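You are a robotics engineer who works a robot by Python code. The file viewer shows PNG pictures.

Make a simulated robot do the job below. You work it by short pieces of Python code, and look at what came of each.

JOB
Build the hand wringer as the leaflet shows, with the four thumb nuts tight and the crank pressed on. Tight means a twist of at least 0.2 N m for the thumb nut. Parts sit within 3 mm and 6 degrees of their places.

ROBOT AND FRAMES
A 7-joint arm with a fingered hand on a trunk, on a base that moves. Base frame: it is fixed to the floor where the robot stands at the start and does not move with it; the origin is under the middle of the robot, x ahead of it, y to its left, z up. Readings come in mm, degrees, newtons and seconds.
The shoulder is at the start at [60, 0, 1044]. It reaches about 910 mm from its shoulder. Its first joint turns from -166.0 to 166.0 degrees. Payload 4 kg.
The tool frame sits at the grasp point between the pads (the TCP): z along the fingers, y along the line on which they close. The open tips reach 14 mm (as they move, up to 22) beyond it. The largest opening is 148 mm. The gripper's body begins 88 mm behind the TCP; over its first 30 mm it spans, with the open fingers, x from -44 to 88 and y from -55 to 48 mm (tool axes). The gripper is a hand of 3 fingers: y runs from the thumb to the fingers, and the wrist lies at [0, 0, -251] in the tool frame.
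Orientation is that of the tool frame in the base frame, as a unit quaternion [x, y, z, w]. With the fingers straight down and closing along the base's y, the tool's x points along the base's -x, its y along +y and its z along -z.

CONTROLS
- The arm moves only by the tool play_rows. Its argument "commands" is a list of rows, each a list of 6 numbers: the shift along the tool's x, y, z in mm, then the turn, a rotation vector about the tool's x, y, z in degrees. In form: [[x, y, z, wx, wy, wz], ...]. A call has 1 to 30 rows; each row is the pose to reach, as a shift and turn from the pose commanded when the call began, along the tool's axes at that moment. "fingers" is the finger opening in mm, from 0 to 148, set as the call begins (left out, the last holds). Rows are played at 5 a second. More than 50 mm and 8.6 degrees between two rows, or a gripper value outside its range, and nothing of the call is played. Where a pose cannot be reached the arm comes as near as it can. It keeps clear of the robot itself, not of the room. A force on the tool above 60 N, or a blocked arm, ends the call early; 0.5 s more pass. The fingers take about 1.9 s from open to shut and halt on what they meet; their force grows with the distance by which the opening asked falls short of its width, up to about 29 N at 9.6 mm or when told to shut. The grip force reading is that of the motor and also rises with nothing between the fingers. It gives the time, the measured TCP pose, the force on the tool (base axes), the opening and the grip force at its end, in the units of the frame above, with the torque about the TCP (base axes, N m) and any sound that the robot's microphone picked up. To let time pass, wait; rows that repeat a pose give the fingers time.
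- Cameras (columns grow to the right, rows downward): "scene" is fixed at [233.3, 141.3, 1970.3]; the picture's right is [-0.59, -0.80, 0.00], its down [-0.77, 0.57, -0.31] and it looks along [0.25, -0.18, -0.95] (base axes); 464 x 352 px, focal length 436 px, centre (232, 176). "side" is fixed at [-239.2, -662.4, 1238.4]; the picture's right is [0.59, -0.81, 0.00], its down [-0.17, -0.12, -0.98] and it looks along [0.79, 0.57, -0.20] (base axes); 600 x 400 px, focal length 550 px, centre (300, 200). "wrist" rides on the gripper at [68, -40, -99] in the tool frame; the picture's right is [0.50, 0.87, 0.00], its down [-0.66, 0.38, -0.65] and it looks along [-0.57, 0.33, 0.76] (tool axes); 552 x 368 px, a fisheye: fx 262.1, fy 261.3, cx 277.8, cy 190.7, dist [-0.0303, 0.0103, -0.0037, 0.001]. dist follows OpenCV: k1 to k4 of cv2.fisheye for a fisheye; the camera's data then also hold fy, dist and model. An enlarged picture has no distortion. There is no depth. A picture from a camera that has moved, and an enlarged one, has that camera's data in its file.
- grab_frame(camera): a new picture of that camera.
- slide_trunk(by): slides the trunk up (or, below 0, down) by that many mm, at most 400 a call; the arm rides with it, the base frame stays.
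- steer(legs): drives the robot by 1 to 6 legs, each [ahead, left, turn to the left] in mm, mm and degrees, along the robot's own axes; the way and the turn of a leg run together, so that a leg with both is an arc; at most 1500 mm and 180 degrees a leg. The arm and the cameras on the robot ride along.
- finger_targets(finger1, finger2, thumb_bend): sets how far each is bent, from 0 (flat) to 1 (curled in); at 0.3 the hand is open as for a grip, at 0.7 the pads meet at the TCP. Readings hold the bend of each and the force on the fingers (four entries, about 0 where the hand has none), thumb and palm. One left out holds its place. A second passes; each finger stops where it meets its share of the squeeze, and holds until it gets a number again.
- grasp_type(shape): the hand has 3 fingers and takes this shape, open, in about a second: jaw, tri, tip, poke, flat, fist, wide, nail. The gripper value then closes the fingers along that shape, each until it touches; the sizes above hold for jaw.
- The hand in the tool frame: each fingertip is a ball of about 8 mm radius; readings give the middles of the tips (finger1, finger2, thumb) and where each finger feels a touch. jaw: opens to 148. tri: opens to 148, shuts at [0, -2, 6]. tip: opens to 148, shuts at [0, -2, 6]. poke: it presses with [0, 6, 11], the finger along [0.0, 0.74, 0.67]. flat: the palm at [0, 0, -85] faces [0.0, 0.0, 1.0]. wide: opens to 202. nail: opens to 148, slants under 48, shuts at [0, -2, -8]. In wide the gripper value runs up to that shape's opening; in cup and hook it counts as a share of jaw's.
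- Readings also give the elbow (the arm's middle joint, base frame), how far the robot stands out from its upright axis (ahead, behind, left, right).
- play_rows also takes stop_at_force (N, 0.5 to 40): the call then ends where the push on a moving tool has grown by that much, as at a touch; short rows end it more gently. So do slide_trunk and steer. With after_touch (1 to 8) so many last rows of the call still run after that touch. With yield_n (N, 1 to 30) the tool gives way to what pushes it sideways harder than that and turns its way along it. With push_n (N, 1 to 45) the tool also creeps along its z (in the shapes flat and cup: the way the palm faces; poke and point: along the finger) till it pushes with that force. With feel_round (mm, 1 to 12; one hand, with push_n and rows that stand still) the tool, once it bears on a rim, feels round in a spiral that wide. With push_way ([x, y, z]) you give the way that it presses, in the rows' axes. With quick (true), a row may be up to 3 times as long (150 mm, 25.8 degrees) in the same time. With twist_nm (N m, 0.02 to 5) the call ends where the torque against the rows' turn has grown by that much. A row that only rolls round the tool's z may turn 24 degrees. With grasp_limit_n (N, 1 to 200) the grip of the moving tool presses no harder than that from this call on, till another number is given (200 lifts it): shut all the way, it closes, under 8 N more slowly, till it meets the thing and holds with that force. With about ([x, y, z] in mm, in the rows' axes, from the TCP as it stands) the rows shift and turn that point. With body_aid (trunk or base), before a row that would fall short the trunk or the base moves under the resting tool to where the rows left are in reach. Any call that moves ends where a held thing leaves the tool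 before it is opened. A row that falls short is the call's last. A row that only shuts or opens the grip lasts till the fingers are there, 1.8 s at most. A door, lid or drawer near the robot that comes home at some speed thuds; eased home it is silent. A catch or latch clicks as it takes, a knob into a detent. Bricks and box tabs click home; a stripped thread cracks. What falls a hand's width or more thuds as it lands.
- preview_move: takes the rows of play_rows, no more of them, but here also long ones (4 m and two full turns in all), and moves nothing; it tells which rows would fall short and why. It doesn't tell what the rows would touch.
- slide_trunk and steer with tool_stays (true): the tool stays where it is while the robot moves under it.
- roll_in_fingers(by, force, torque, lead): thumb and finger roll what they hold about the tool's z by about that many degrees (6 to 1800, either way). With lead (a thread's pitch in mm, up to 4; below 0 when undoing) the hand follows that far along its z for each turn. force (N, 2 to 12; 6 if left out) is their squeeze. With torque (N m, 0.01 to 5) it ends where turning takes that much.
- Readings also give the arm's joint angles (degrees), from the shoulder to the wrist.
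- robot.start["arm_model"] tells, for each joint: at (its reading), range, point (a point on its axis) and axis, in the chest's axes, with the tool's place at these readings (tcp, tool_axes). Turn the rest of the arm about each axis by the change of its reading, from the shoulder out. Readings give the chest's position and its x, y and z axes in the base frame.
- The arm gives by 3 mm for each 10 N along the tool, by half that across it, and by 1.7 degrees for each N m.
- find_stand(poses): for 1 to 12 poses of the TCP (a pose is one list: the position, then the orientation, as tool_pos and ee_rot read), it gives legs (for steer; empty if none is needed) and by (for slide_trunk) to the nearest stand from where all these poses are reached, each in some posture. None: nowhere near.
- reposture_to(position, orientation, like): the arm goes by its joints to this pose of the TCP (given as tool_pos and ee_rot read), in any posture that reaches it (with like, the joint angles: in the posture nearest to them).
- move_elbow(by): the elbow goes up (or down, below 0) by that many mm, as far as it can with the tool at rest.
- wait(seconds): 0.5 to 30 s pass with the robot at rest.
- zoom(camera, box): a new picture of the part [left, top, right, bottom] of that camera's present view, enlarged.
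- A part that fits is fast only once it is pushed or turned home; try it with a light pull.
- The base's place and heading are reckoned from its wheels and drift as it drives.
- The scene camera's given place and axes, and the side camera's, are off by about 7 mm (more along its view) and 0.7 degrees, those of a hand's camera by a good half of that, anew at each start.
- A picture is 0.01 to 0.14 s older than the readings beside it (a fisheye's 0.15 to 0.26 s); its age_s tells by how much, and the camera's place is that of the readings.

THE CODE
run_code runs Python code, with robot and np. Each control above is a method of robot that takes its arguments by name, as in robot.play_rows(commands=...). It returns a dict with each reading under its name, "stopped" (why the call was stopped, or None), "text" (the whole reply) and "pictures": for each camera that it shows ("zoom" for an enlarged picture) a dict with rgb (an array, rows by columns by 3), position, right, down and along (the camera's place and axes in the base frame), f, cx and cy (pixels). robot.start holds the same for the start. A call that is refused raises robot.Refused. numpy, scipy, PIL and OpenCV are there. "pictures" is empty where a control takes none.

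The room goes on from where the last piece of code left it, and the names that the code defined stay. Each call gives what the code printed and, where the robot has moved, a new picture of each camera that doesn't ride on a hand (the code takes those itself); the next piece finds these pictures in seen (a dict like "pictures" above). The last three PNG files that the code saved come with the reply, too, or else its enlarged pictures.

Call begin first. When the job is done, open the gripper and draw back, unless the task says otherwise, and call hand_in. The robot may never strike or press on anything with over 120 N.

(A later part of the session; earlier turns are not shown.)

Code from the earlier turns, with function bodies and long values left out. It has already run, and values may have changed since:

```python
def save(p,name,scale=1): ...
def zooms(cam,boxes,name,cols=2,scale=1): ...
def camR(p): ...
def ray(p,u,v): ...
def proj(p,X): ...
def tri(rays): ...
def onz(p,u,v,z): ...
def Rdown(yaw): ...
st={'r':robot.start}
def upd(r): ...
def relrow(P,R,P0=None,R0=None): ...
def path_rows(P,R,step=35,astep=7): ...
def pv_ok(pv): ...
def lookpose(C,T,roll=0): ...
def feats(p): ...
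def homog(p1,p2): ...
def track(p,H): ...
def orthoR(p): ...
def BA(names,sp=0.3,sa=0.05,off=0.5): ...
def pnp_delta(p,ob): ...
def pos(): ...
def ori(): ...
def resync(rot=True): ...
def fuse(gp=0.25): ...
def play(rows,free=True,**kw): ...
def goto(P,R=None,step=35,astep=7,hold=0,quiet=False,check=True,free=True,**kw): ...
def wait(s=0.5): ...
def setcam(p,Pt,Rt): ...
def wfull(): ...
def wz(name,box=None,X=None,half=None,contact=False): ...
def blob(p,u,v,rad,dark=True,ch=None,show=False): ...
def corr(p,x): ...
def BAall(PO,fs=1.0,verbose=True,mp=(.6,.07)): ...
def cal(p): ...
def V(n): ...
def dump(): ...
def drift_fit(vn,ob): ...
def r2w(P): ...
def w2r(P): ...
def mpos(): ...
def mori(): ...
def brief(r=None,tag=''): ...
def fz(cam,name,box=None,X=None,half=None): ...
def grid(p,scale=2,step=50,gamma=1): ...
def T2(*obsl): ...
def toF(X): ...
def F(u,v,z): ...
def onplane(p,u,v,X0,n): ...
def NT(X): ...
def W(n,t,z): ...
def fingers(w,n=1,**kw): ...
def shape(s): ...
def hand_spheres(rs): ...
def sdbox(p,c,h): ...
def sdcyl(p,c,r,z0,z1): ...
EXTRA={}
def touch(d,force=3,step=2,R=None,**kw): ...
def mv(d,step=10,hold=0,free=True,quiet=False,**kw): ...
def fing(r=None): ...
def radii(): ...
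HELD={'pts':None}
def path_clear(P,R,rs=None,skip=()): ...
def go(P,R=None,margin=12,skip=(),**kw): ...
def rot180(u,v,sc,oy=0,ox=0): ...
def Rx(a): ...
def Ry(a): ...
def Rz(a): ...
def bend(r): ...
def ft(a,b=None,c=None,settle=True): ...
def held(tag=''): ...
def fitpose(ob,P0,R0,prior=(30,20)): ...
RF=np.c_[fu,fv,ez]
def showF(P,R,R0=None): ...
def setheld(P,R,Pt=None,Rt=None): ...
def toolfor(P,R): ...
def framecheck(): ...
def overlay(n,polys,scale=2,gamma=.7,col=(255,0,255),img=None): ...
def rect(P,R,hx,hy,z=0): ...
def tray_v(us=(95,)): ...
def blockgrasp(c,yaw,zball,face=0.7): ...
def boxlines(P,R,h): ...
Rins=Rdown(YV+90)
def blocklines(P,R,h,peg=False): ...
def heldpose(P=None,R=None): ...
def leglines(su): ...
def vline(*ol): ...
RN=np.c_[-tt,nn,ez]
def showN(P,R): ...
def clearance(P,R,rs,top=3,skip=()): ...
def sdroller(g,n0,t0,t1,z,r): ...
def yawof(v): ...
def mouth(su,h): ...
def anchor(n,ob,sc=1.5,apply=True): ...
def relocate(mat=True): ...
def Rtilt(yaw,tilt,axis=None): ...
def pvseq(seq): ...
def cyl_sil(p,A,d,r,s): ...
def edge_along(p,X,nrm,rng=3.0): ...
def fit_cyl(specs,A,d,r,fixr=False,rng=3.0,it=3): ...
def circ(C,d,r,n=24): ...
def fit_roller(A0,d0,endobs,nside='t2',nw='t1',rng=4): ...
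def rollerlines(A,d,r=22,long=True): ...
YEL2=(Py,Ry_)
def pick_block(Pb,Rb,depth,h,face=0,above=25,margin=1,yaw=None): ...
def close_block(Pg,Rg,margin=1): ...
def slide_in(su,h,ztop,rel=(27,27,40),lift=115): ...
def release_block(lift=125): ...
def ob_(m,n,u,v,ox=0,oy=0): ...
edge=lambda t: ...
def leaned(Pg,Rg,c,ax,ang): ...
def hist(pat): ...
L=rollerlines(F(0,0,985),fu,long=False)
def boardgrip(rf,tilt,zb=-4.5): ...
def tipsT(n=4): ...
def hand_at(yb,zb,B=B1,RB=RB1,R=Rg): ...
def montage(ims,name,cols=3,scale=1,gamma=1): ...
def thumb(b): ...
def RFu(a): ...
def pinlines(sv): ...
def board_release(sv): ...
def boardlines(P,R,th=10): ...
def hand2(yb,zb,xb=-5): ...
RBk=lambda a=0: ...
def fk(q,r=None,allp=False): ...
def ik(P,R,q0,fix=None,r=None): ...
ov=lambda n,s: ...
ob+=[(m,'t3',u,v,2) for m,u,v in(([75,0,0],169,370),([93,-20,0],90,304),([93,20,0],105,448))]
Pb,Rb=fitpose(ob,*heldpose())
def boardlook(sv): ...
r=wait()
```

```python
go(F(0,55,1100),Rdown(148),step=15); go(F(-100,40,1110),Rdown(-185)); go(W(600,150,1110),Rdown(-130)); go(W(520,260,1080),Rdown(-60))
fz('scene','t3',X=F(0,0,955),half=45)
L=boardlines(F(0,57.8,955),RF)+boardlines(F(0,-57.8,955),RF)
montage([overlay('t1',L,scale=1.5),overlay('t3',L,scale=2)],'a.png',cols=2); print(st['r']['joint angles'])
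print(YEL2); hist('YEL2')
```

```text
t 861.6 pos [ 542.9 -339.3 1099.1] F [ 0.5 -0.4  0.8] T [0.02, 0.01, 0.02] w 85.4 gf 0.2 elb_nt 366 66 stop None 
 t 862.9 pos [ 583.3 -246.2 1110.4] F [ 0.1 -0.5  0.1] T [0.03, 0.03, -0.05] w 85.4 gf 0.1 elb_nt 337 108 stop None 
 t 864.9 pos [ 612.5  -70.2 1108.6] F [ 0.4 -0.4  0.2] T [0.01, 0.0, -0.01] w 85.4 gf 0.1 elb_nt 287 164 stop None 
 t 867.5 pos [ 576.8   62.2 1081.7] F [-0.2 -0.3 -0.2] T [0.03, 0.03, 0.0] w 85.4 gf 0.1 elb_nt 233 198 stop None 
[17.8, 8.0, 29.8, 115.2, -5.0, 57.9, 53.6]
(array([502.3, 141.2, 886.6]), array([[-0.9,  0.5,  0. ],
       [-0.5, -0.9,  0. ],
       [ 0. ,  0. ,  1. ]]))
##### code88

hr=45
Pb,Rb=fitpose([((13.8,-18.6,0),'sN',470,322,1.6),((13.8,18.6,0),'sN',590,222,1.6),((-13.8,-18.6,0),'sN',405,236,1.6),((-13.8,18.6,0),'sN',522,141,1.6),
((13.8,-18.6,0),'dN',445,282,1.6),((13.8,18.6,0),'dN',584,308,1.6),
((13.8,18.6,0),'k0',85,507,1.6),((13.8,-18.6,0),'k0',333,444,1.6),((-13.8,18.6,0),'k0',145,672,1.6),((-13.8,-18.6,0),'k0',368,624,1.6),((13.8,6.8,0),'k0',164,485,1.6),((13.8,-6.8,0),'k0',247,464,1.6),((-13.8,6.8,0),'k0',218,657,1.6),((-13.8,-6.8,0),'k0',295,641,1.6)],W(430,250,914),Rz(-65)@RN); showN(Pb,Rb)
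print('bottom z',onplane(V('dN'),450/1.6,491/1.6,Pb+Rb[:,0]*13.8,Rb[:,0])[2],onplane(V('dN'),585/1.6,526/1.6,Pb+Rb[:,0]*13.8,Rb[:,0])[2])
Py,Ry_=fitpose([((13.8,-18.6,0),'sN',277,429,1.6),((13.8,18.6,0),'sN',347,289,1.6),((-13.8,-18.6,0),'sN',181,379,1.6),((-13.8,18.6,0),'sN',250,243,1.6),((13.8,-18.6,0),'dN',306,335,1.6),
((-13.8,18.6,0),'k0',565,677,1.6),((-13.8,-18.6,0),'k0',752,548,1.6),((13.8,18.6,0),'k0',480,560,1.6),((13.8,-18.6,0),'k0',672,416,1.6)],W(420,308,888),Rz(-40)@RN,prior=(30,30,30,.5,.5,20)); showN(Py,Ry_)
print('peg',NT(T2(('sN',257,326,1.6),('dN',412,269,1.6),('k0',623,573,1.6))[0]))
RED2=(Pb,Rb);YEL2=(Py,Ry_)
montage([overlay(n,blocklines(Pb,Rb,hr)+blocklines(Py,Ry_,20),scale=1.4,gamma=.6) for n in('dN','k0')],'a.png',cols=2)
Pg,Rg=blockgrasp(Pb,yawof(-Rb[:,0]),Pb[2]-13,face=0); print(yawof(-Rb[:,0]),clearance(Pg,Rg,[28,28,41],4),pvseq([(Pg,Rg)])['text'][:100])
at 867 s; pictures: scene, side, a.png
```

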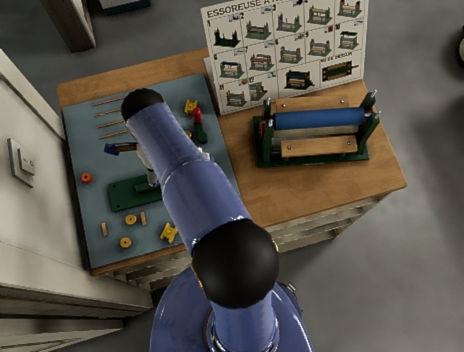

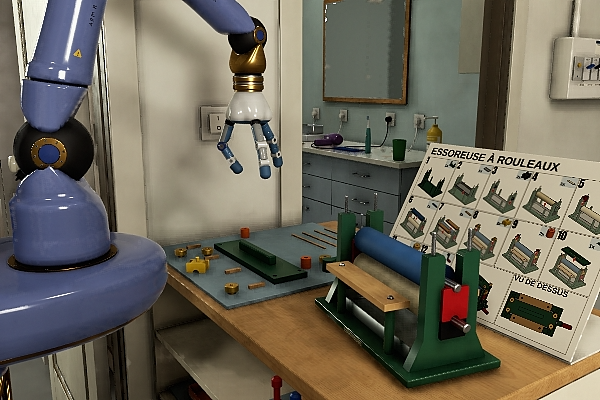

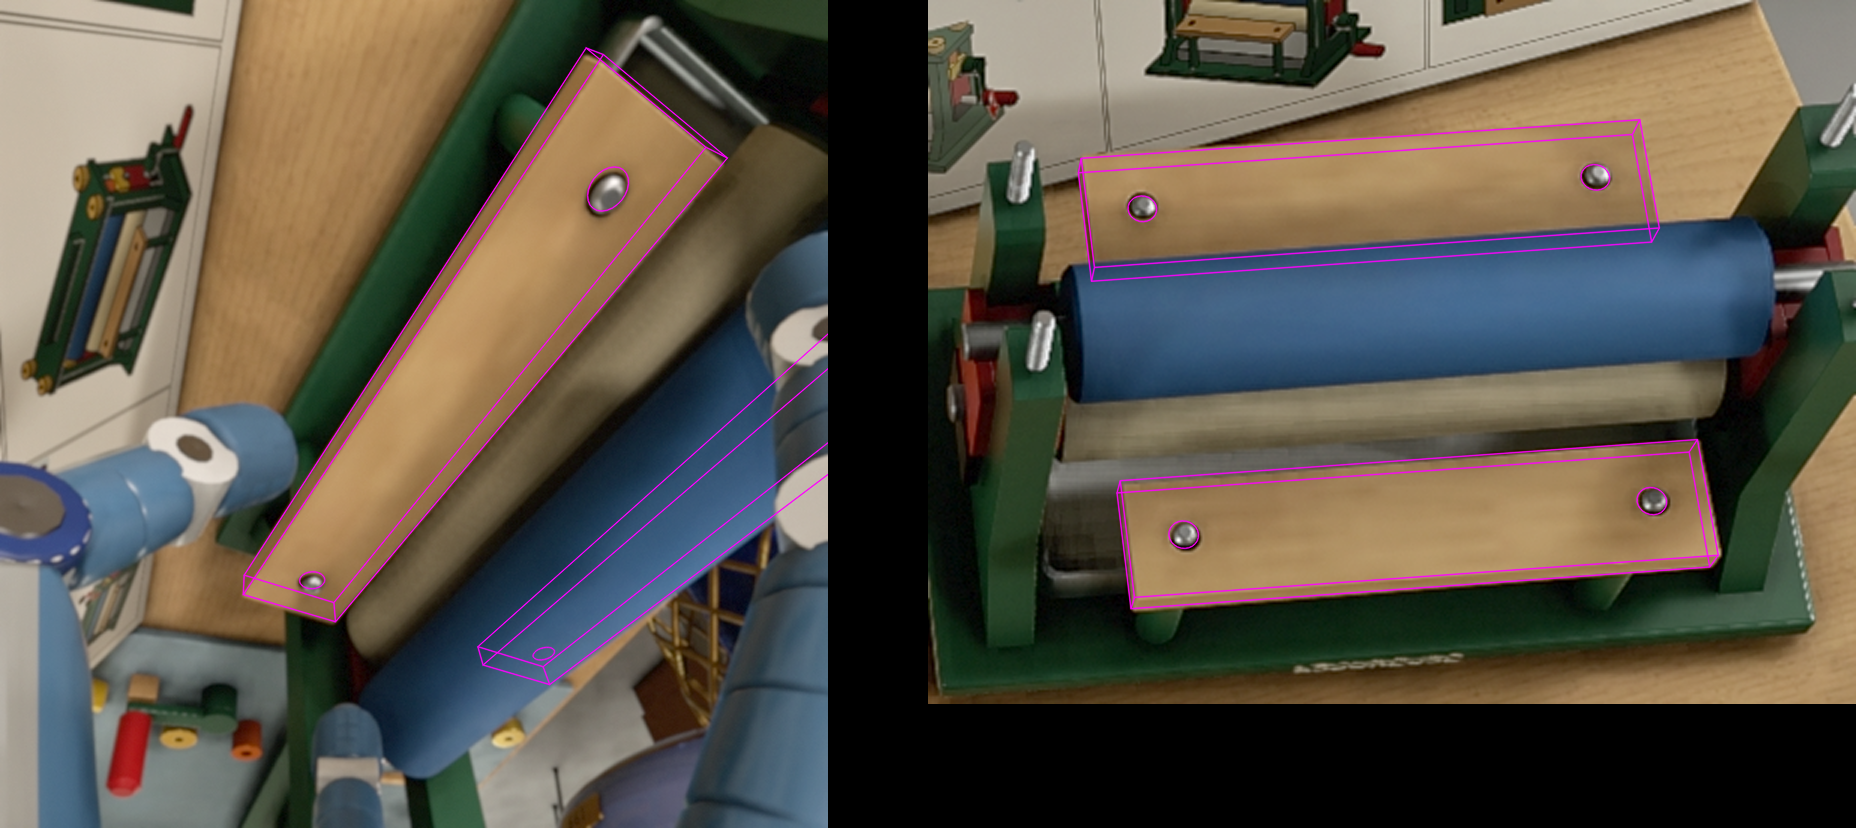

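```python
hy=18.6
for i,t_ in enumerate((155,257,360,465)): EXTRA['batten%d'%i]=(lambda t_: lambda f,g: sdbox(g,[474,t_,872],[20,4,3]))(t_)
EXTRA.pop('yel2')
Py2=W(421.2,308,888.2); Ry2=Rz(-41.1)@RN
go(W(450,300,1000),Rdown(20))
Pg,Rg=pick_block(Py2,Ry2,6.5,hy)
fz('side','t2',X=Py2,half=33)
montage([overlay('t1',blocklines(Py2,Ry2,hy),gamma=.6,scale=1.5),overlay('t2',blocklines(Py2,Ry2,hy),gamma=.6,scale=1.6)],'a.png',cols=2)
```

```text
t 870.2 pos [527.8 124.  999.9] F [0.  0.  0.2] T [-0.01, 0.0, 0.01] w 85.4 gf 0.0 elb_nt 238 193 stop None 
[(5.7, 'mat', 2), (27.1, 'batten2', 2), (33.8, 'bar', 11), (40.8, 'nutC', 1)]
 t 875.4 pos [512.9 146.5 918.1] F [-0.1 -0.2  0. ] T [0.0, -0.03, 0.01] w 45.7 gf 0.0 elb_nt 308 203 stop None
at 876 s; pictures: scene, side, a.png
```

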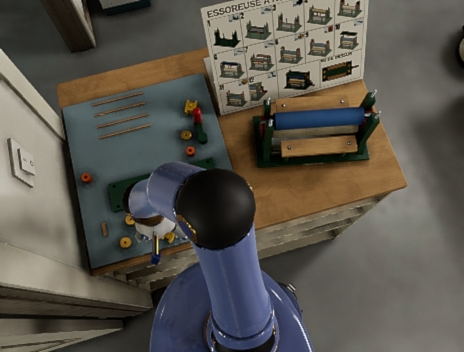

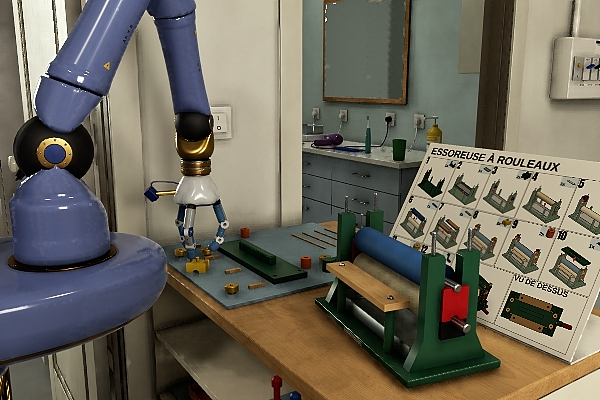

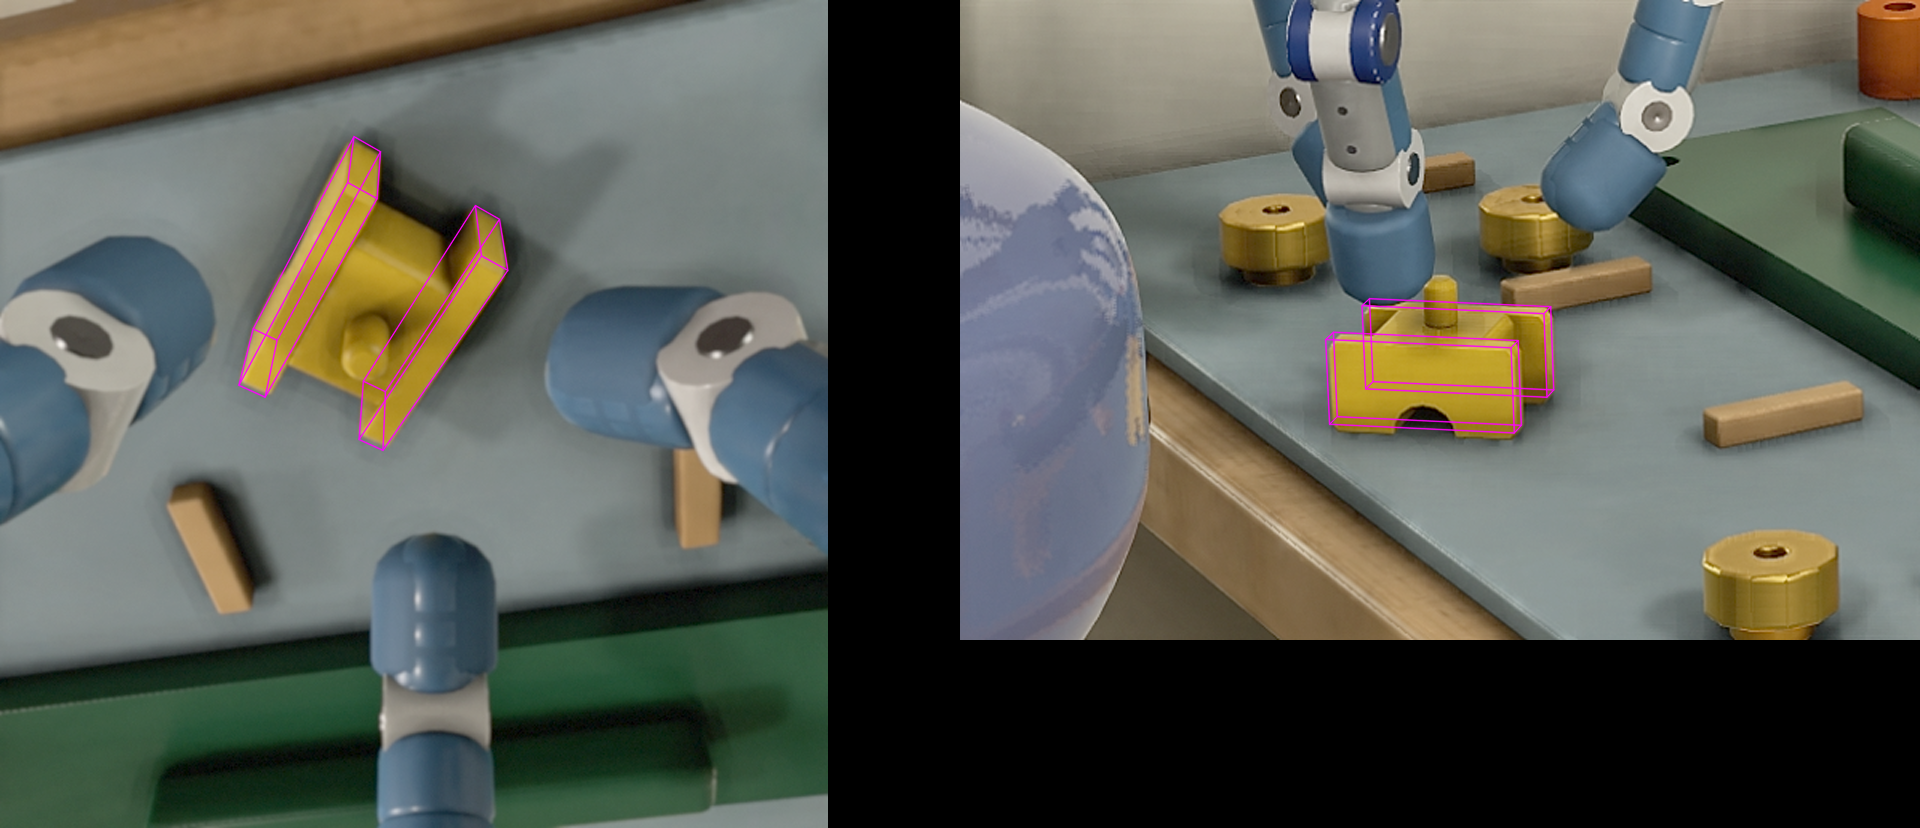

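```python
hy=20
close_block(Pg,Rg); held()
setheld(Py2-Ry2[:,0]*6,Ry2)
r=mv([0,0,10],step=2,hold=2,free=False); fing(r); held()
go(W(450,280,1000),step=20,margin=-3); go(W(480,100,1110),Rins); held()
go(*toolfor(F(125,0,1064+hy+25),RF),margin=8); held()
go(*toolfor(F(125,0,1064+hy+6),RF),margin=5,step=8); r=wait(); held(); fing(r)
wz('t1',box=[208,115,348,255]); fz('side','t2',X=F(125,0,1075),half=33)
montage([grid(V('t1'),1.6,gamma=.7),grid(V('t2'),1.6,gamma=.7)],'a.png',cols=2)
```

```text
t 878.6 pos [513.9 150.  888. ] F [-0.1 -0.7 -0.2] T [0.02, -0.01, -0.03] w 45.7 gf 0.1 elb_nt 336 209 stop None 
   w 45.7 gf 0.1 ff [0.0, 0.0, 0.1, 0.1, 0.0, 0.0] tips [[22.4, 12.9, 6.2], [-22.8, 13.5, 5.6], [0.1, -43.0, 5.7]] touch None F [-0.1, -0.7, -0.2]
   w 39.5 gf 0.1 ff [0.1, 0.0, 0.0, 0.1, 0.1, 0.2] tips [[18.2, 10.3, 5.7], [-17.7, 11.3, 5.7], [0.3, -42.0, 6.3]] touch None F [0.1, -0.34, -0.07]
   w 26.7 gf 7.9 ff [4.2, 3.5, 0.0, 0.0, 8.3, 0.0] tips [[14.3, 10.1, 8.7], [-14.6, 10.6, 8.4], [-0.5, -29.0, 6.0]] touch [[13.8, 3.8, 8.6], [-14.0, 5.0, 7.5], [0.5, -23.4, 6.1]] F [-0.18, -0.32, 3.27]
 t 883.3 pos [515.2 148.3 897.3] F [ 0.1  0.1 -1.4] T [0.0, 0.01, 0.01] w 26.8 gf 7.8 elb_nt 328 205 stop None 
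   w 26.8 gf 7.8 ff [4.0, 3.4, 0.0, 0.1, 7.5, 0.0] tips [[14.0, 11.6, 8.8], [-14.6, 10.6, 8.4], [-0.5, -29.0, 6.0]] touch [[14.2, 4.9, 8.8], [-13.8, 5.5, 8.0], [-0.4, -23.1, 6.0]] F [0.21, 0.03, -0.17]
 t 885.0 pos [ 520.5  104.3 1000.5] F [-0.3 -0.1  0.4] T [-0.01, -0.01, 0.01] w 26.8 gf 7.5 elb_nt 230 191 stop None 
 t 887.0 pos [ 484.6  -73.2 1111.8] F [-0.7  0.   0.5] T [-0.02, -0.03, -0.02] w 26.7 gf 7.4 elb_nt 187 192 stop None 
 t 889.9 pos [ 431.8 -409.9 1109.1] F [ 0.1  0.2 -0.2] T [0.0, -0.02, 0.0] w 26.5 gf 7.2 elb_nt 304 -12 stop None 
 t 890.8 pos [ 432.1 -410.2 1088.8] F [ 0.   0.4 -0.5] T [-0.01, -0.02, 0.03] w 26.5 gf 7.2 elb_nt 304 -11 stop None 
   w 26.5 gf 7.3 ff [4.0, 3.5, 0.0, 0.0, 7.5, 0.0] tips [[14.0, 11.6, 8.8], [-14.6, 10.6, 8.4], [1.0, -27.1, 6.0]] touch [[14.9, 4.8, 9.3], [-14.1, 5.0, 7.9], [-0.2, -22.9, 6.0]] F [0.24, 0.21, -0.42]
at 891 s; pictures: scene, side, a.png
```

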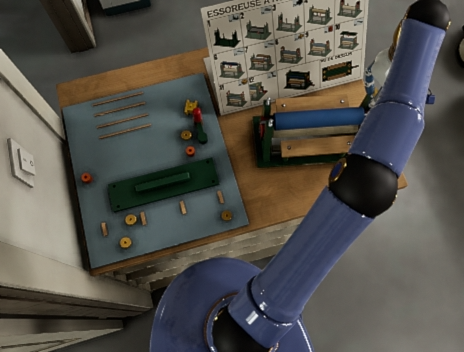

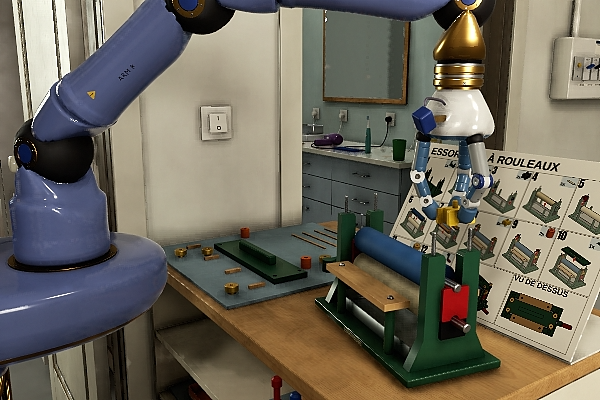

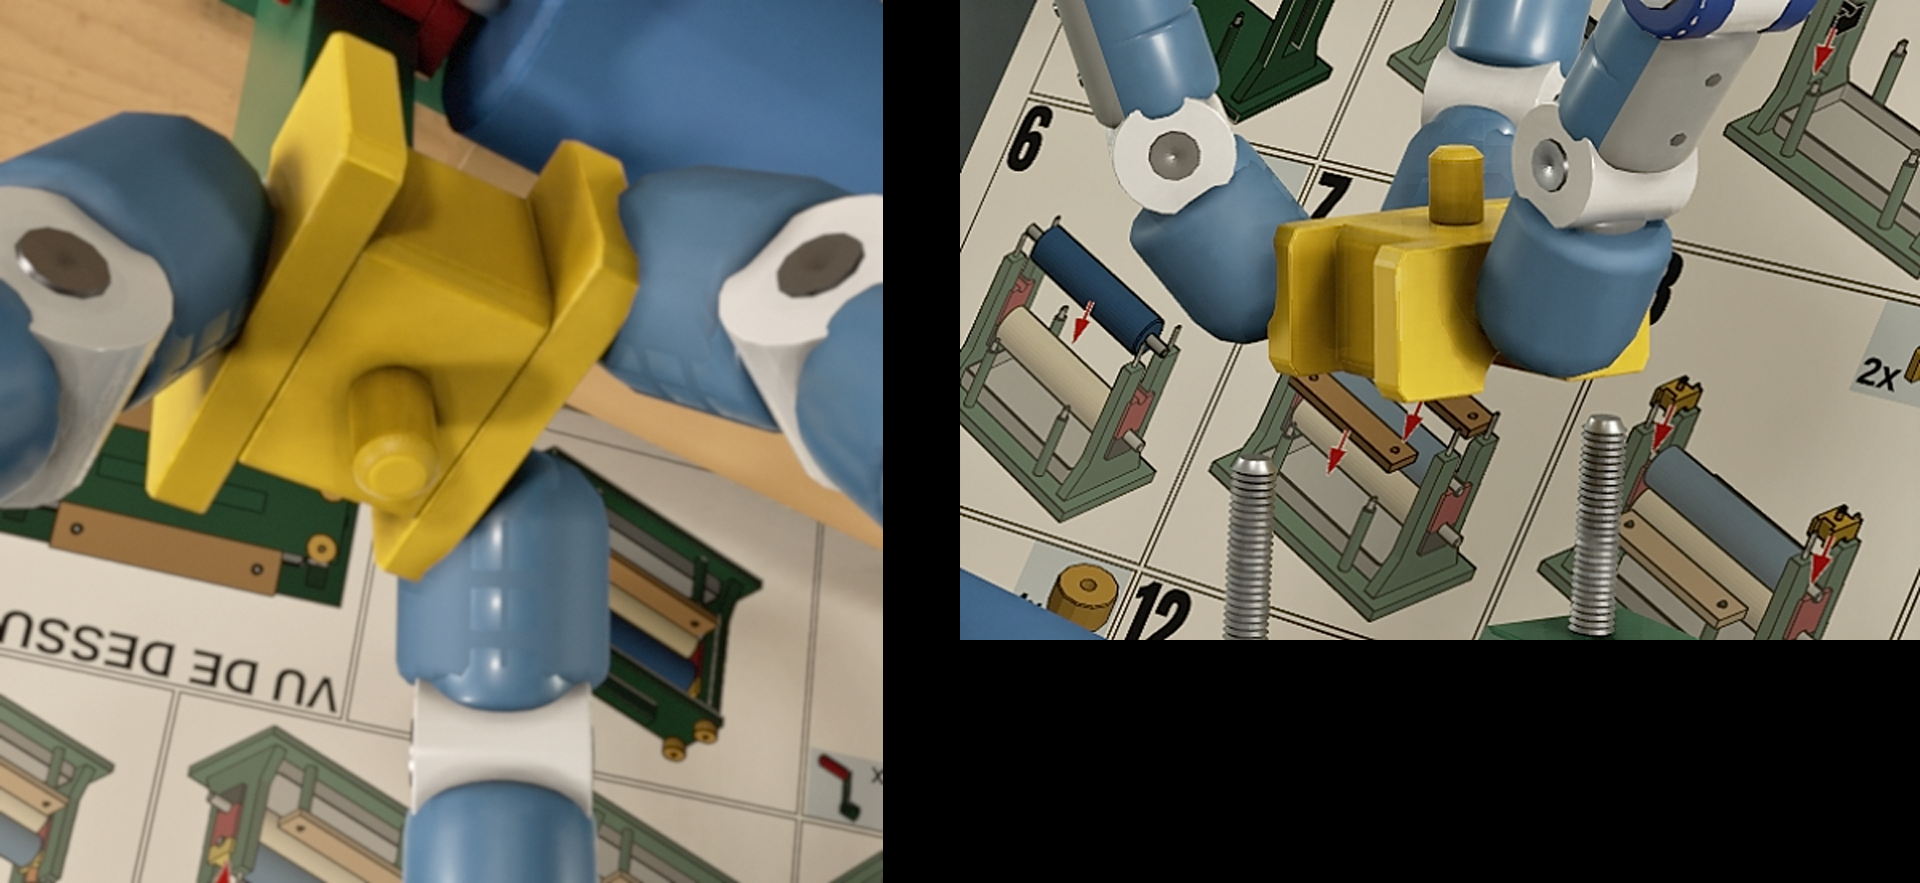

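```python
b=-18.5
ob=[(m,'t1',u,v,1.6) for m,u,v in(([13.8,-20,b],334,32),([9,-20,b],393,52),([13.8,-18.5,0],347,157),([9,-18.5,0],403,183),([13.8,18.5,0],155,500),([9,18.5,0],205,514),([-9,-20,b],567,140),([-13.8,-20,b],620,160),([-9,-18.5,0],598,258),([-13.8,-18.5,0],638,285),([-9,18.5,0],381,571),([-13.8,18.5,0],418,581),([0,0,10],396,472))]
ob+=[(m,'t2',u-960,v,1.6) for m,u,v in(([0,0,10],1456,149),([13.8,-20,-1.5],1399,262),([13.8,-20,b],1398,392),([13.8,20,b],1648,358),([-13.8,-20,-1.5],1275,235),([-13.8,-20,b],1270,360))]
Pb,Rb=fitpose(ob,*heldpose()); showF(Pb,Rb); setheld(Pb,Rb,0.5*(pos()+mpos()),ori()); print(HELD['p'])
for z in(1025,1020,1017,1014): print(z,clearance(*toolfor(F(125,0,z),RF),radii(),3),clearance(*toolfor(F(125,0,z),RF),[28,28,41],2))
mouth(1,hy)
```

```text
fit residuals [0.3 0.4 0.7 0.6 0.7 0.5 0.2 0.5 1.  0.7 0.1 0.8 0.4 0.5 0.5 0.3 0.2 1.4 0.6]
  in frame [ 126.7    0.6 1088.1] turn about u,v,z [1.4, -5.02, 0.91]
[-1.4 -8.6  1.1]
1025 [(1.8, 'leg+1+1', 12), (2.3, 'leg+1-1', 2), (9.1, 'blueF', 12)] [(6.6, 'leg+1+1', 12), (7.4, 'leg+1-1', 2)]
1020 [(1.8, 'leg+1+1', 12), (2.3, 'leg+1-1', 2), (4.5, 'blueF', 12)] [(6.6, 'leg+1+1', 12), (7.4, 'leg+1-1', 2)]
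1017 [(1.8, 'blueF', 12), (1.8, 'leg+1+1', 12), (2.3, 'leg+1-1', 2)] [(6.6, 'leg+1+1', 12), (6.7, 'blueF', 12)]
1014 [(-0.9, 'blueF', 12), (1.8, 'leg+1+1', 12), (2.3, 'leg+1-1', 2)] [(4.4, 'blueF', 12), (6.6, 'leg+1+1', 12)]
 t 892.3 pos [ 433.4 -408.6 1087. ] F [ 0.4 -0.5 -0.8] T [0.01, -0.01, 0.03] w 26.5 gf 7.4 elb_nt 313 -24 stop None 
 t 894.5 pos [ 433.7 -408.6 1052.7] F [ 0.1 -0.3 -0.1] T [0.02, 0.02, -0.04] w 26.5 gf 7.7 elb_nt 310 -30 stop None
at 895 s; pictures: scene, side, a.png
```

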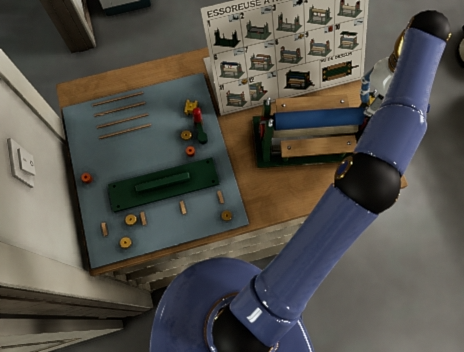

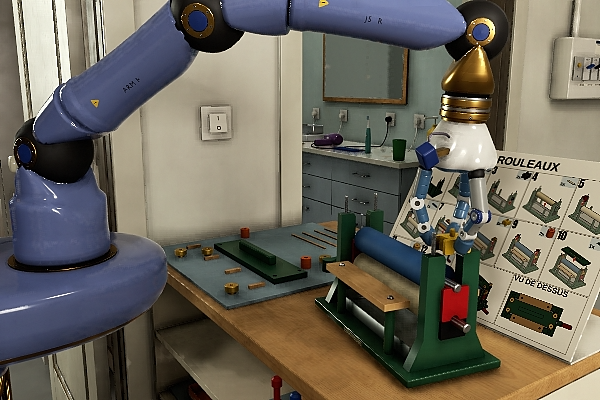

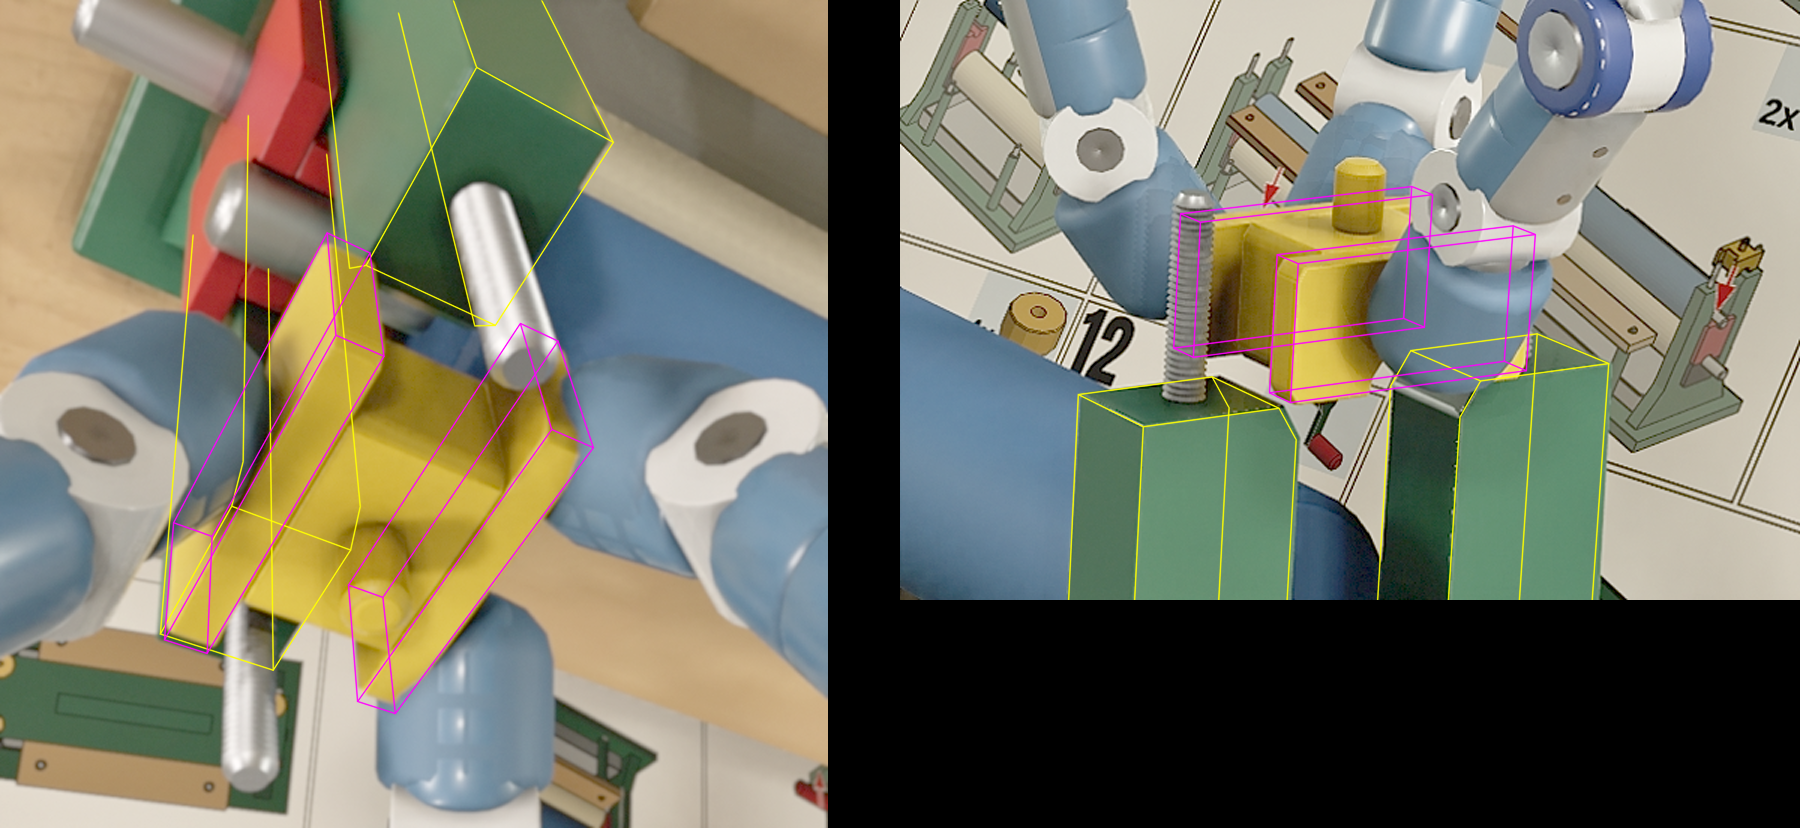

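```python
def slide_to(su,h,ztop):
    P,R=toolfor(F(125*su,0,1028.2+h-10),RF); r=go(P,R,margin=-1,step=1.5,stop_at_force=2.5,free=False); fing(r)
    if r['stopped']: return False
    P,R=toolfor(F(125*su,0,ztop),RF); r=go(P,R,margin=-1,step=2,stop_at_force=2.5,free=False); fing(r)
    print('block top at',toF(heldpose(mpos(),ori())[0])); return not r['stopped']
if slide_to(1,hy,1017.5):
    release_block(lift=85)
fz('side','t2',X=F(125,0,1000),half=33); wait(); wz('t1',box=[218,40,378,200])
L=blocklines(F(125,0,1005),RF,hy)
montage([overlay('t1',L,scale=1.4),overlay('t2',L,scale=1.6)],'a.png',cols=2)
```

```text
t 896.4 pos [ 433.8 -409.2 1049.2] F [-0.5 -0.6  0.9] T [0.0, -0.02, -0.01] w 26.7 gf 7.9 elb_nt 310 -27 stop stopped in row 4: the force on the tool changed by as much as was asked; the commanded pose now lies on the row's line, as far along as the tool got {'stopped in row 4': "the force on the tool changed by as much as was asked; the commanded pose now lies on the row's line, as far along as the tool got"}
   w 26.7 gf 7.9 ff [4.3, 3.9, 0.0, 0.0, 8.2, 0.1] tips [[13.4, 11.4, 10.0], [-14.1, 11.5, 8.0], [1.0, -27.1, 6.0]] touch [[14.6, 4.2, 8.8], [-14.6, 5.9, 6.7], [-0.1, -22.0, 5.7]] F [-0.5, -0.6, 0.9]
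at 897 s; pictures: scene, side, a.png
```

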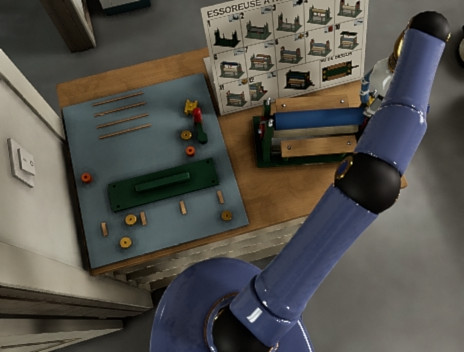

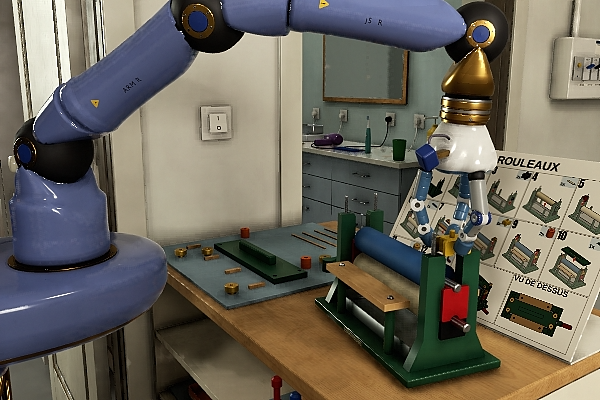

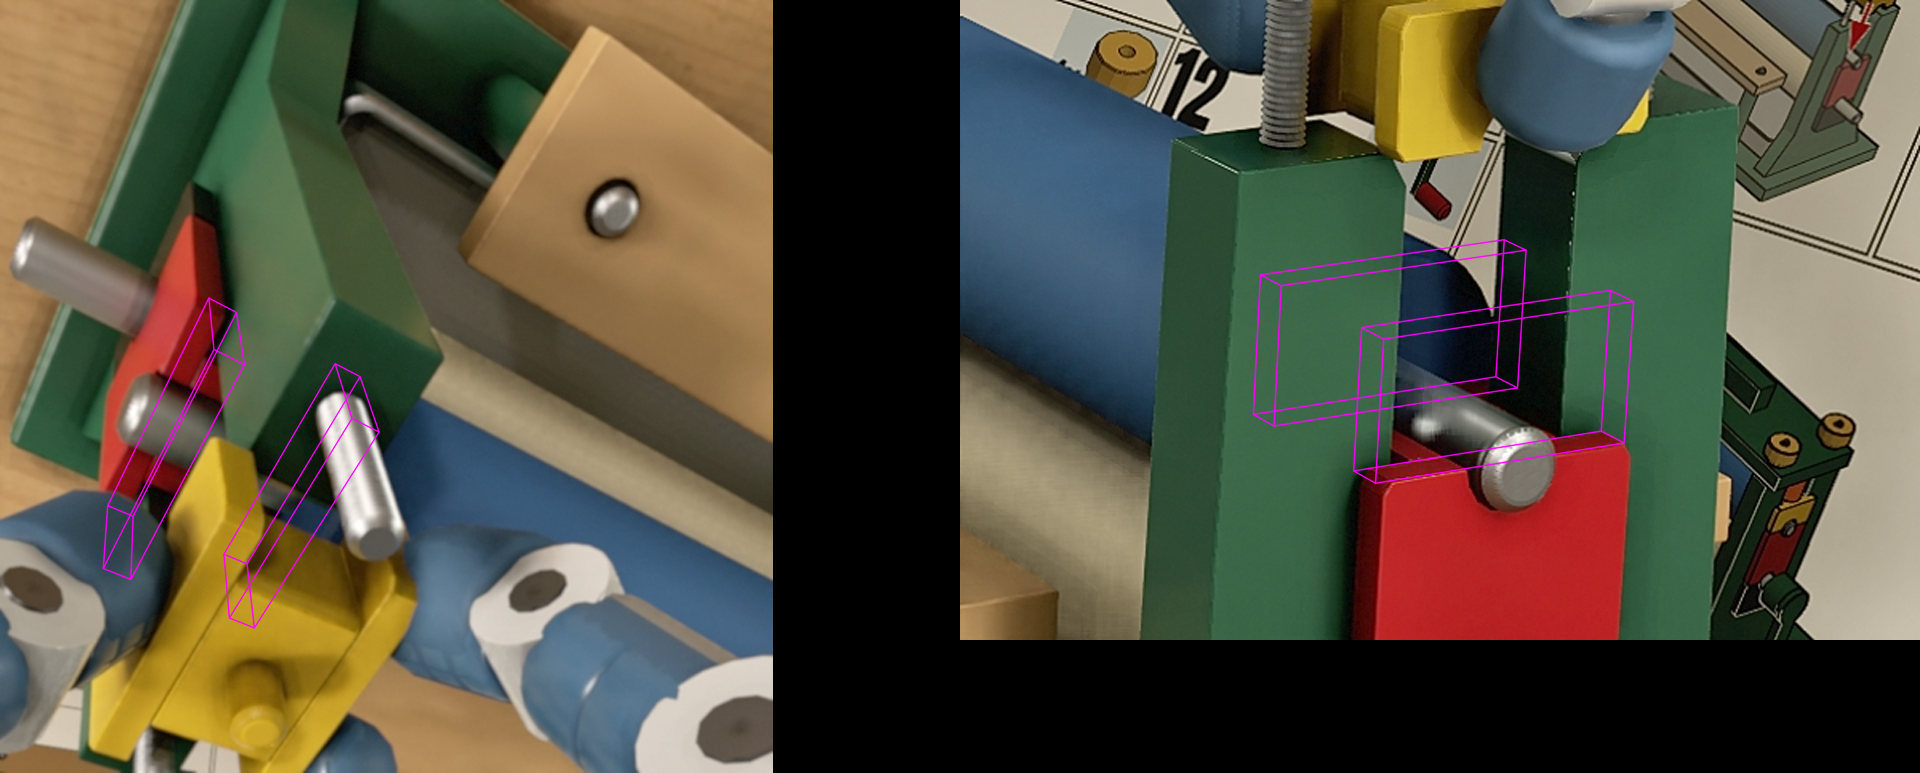

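```python
r=wait(1); fing(r); brief(r); showF(*heldpose(mpos(),ori()))
wz('t1',box=[208,100,348,240],contact=True); fz('side','t2',X=F(125,0,1035),half=33); fz('scene','t3',X=F(125,0,1035),half=29)
ov=lambda n,s:overlay(n,blocklines(*heldpose(mpos(),ori()),hy),scale=s,img=overlay(n,leglines(1),scale=s,gamma=.55,col=(0,255,255)))
montage([ov('t1',1.6),ov('t2',1.6)],'a.png',cols=2)
```

```text
w 26.7 gf 8.5 ff [4.2, 4.0, 0.1, 0.0, 8.1, 0.0] tips [[13.4, 11.4, 10.0], [-14.1, 11.5, 8.0], [1.0, -27.1, 6.0]] touch [[14.2, 4.8, 9.1], [-14.0, 5.9, 7.0], [0.2, -21.7, 5.7]] F [-0.18, 0.21, 1.02]
 t 897.9 pos [ 433.8 -409.2 1049.2] F [ 0.6 -0.1  1.1] T [-0.01, -0.04, 0.01] w 26.7 gf 8.5 elb_nt 310 -27 stop None 
  in frame [ 125.6    1.2 1047.3] turn about u,v,z [-0.0, 0.0, -0.01]
at 898 s; pictures: scene, side, a.png
```

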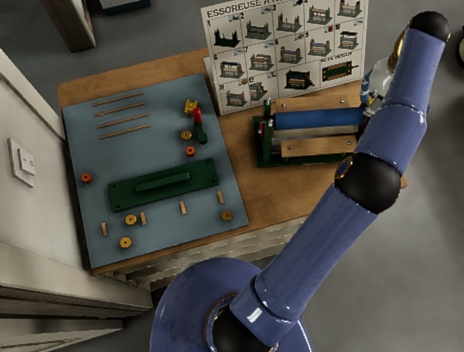

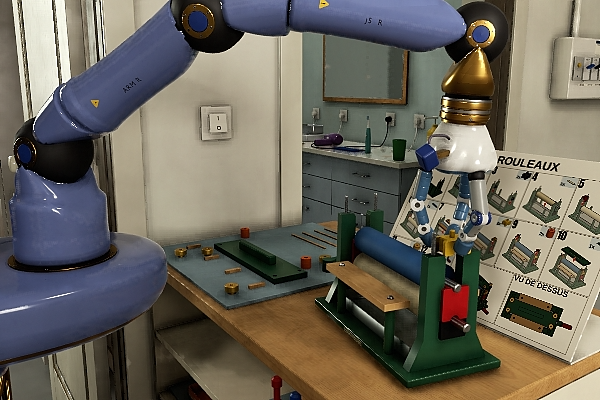

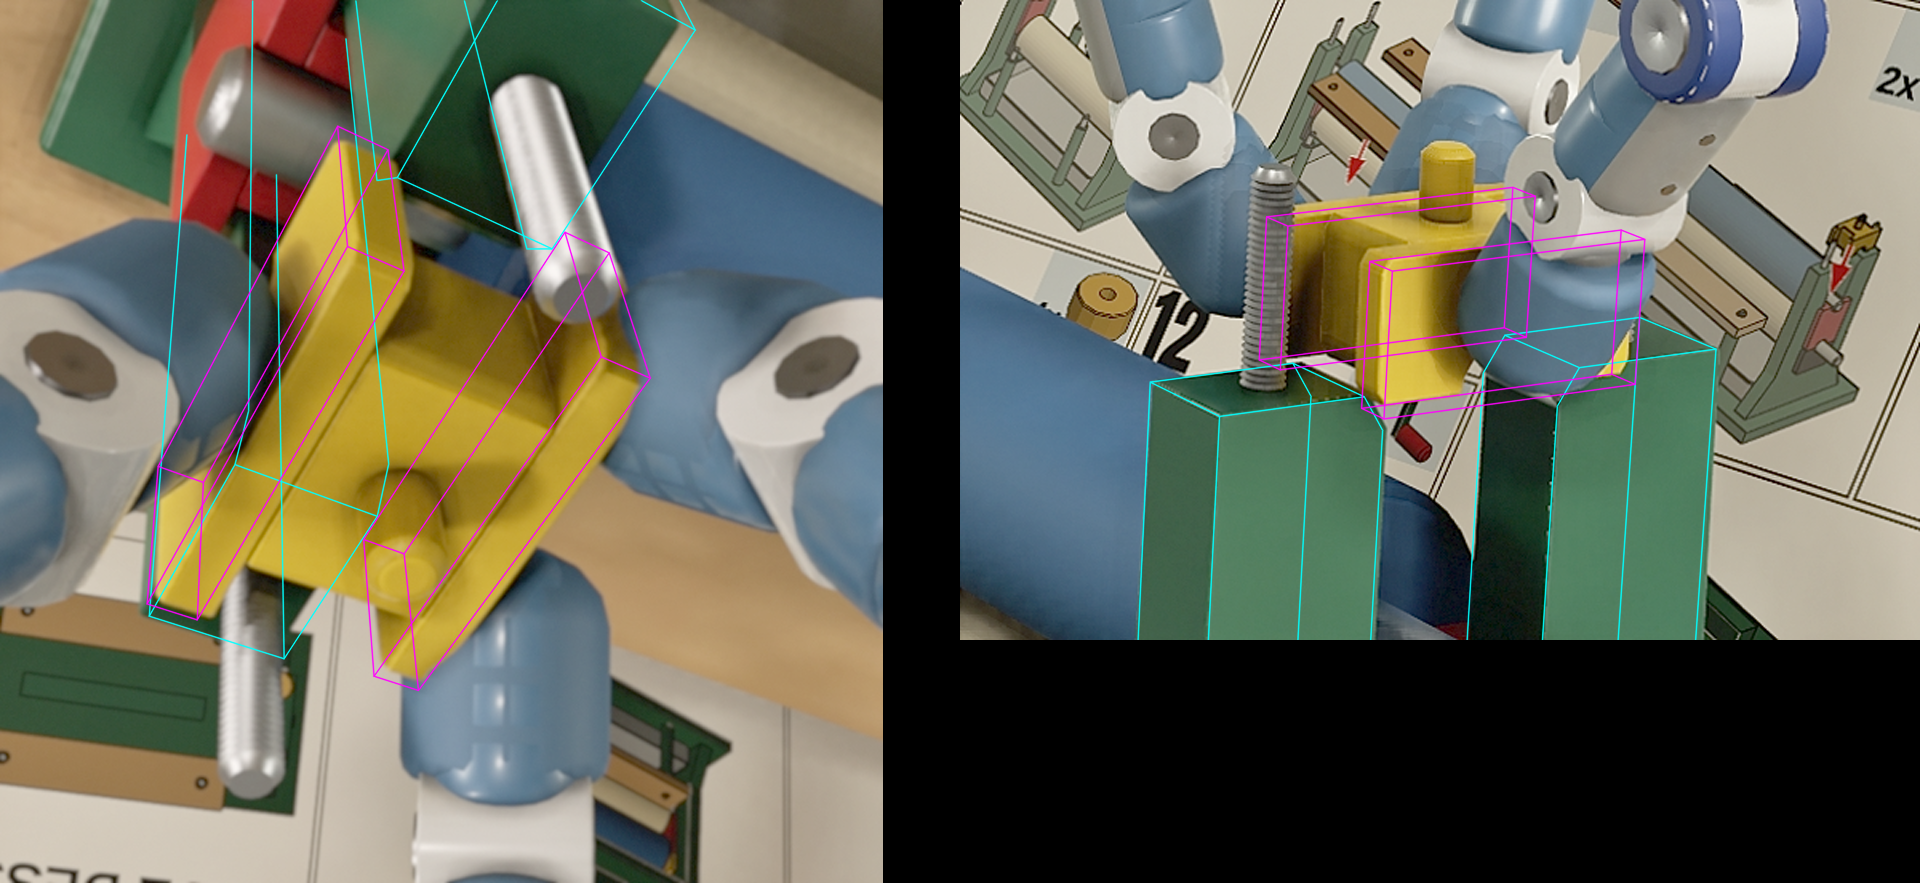

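```python
d=anchor('t1',[(F(125,-28,1058.3),579,297),(F(125,28,1058.3),254,777),(F(117,-40,1028.2),677,25)],sc=1.6)
ob=[(m,'t1',u,v,1.6) for m,u,v in(([13.8,-20,b],338,140),([13.8,-18.5,0],348,275),([9,-18.5,0],403,300),([13.8,18.5,0],160,604),([9,18.5,0],212,617),([-13.8,-18.5,0],643,390),([-9,18.5,0],388,672),([-13.8,18.5,0],425,682),([0,0,10],404,572))]
ob+=[(m,'t2',u-960,v,1.6) for m,u,v in(([0,0,10],1446,147),([13.8,-20,-1.5],1384,268),([13.8,-20,b],1380,398),([13.8,20,b],1625,363))]
Pb,Rb=fitpose(ob,*heldpose()); showF(Pb,Rb); print(toF(pos())-toF(mpos())); setheld(Pb,Rb,mpos(),ori())
mv([0,0,2.5],step=1,free=False,quiet=True)
go(*toolfor(F(125,0,1050),RF),step=1,astep=1,margin=-1,free=False); r=wait(); showF(*heldpose(mpos(),ori()))
if slide_to(1,hy,1017.5):
    release_block(lift=85)
fz('side','t2',X=F(125,0,1010),half=33); wait(); wz('t1',box=[218,40,378,200])
montage([overlay('t1',L,scale=1.4),overlay('t2',L,scale=1.6)],'a.png',cols=2)
```

```text
view shift (u,v,z) [-0.7 -1.   1.6] res [0.1 0.2 0.3]
  fit residuals [0.2 0.2 0.4 0.4 0.2 0.3 0.4 0.6 0.6 0.3 0.3 0.2 0.7]
  in frame [ 123.8    1.  1048.1] turn about u,v,z [0.27, -1.78, 0.04]
[0. 0. 0.]
 t 899.4 pos [ 431.9 -407.4 1052.1] F [ 0.3 -0.3  0.3] T [-0.01, 0.0, -0.01] w 26.4 gf 8.1 elb_nt 314 -35 stop None 
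  in frame [ 123.3   -1.4 1050.7] turn about u,v,z [-0.0, -0.0, 0.0]
 t 901.8 pos [ 432.3 -408.1 1043.4] F [ 0.  -0.9  0.2] T [-0.07, 0.02, -0.01] w 26.3 gf 8.3 elb_nt 314 -37 stop stopped in row 7: the force on the tool changed by as much as was asked; the commanded pose now lies on the row's line, as far along as the tool got {'stopped in row 7': "the force on the tool changed by as much as was asked; the commanded pose now lies on the row's line, as far along as the tool got"}
   w 26.3 gf 8.3 ff [4.2, 3.5, 0.0, 0.0, 8.3, 0.0] tips [[13.8, 10.2, 8.9], [-14.1, 11.5, 8.0], [1.0, -27.1, 6.0]] touch [[14.2, 4.9, 8.9], [-14.5, 5.9, 7.9], [0.4, -22.7, 6.0]] F [0.0, -0.9, 0.2]
at 902 s; pictures: scene, side, a.png
```

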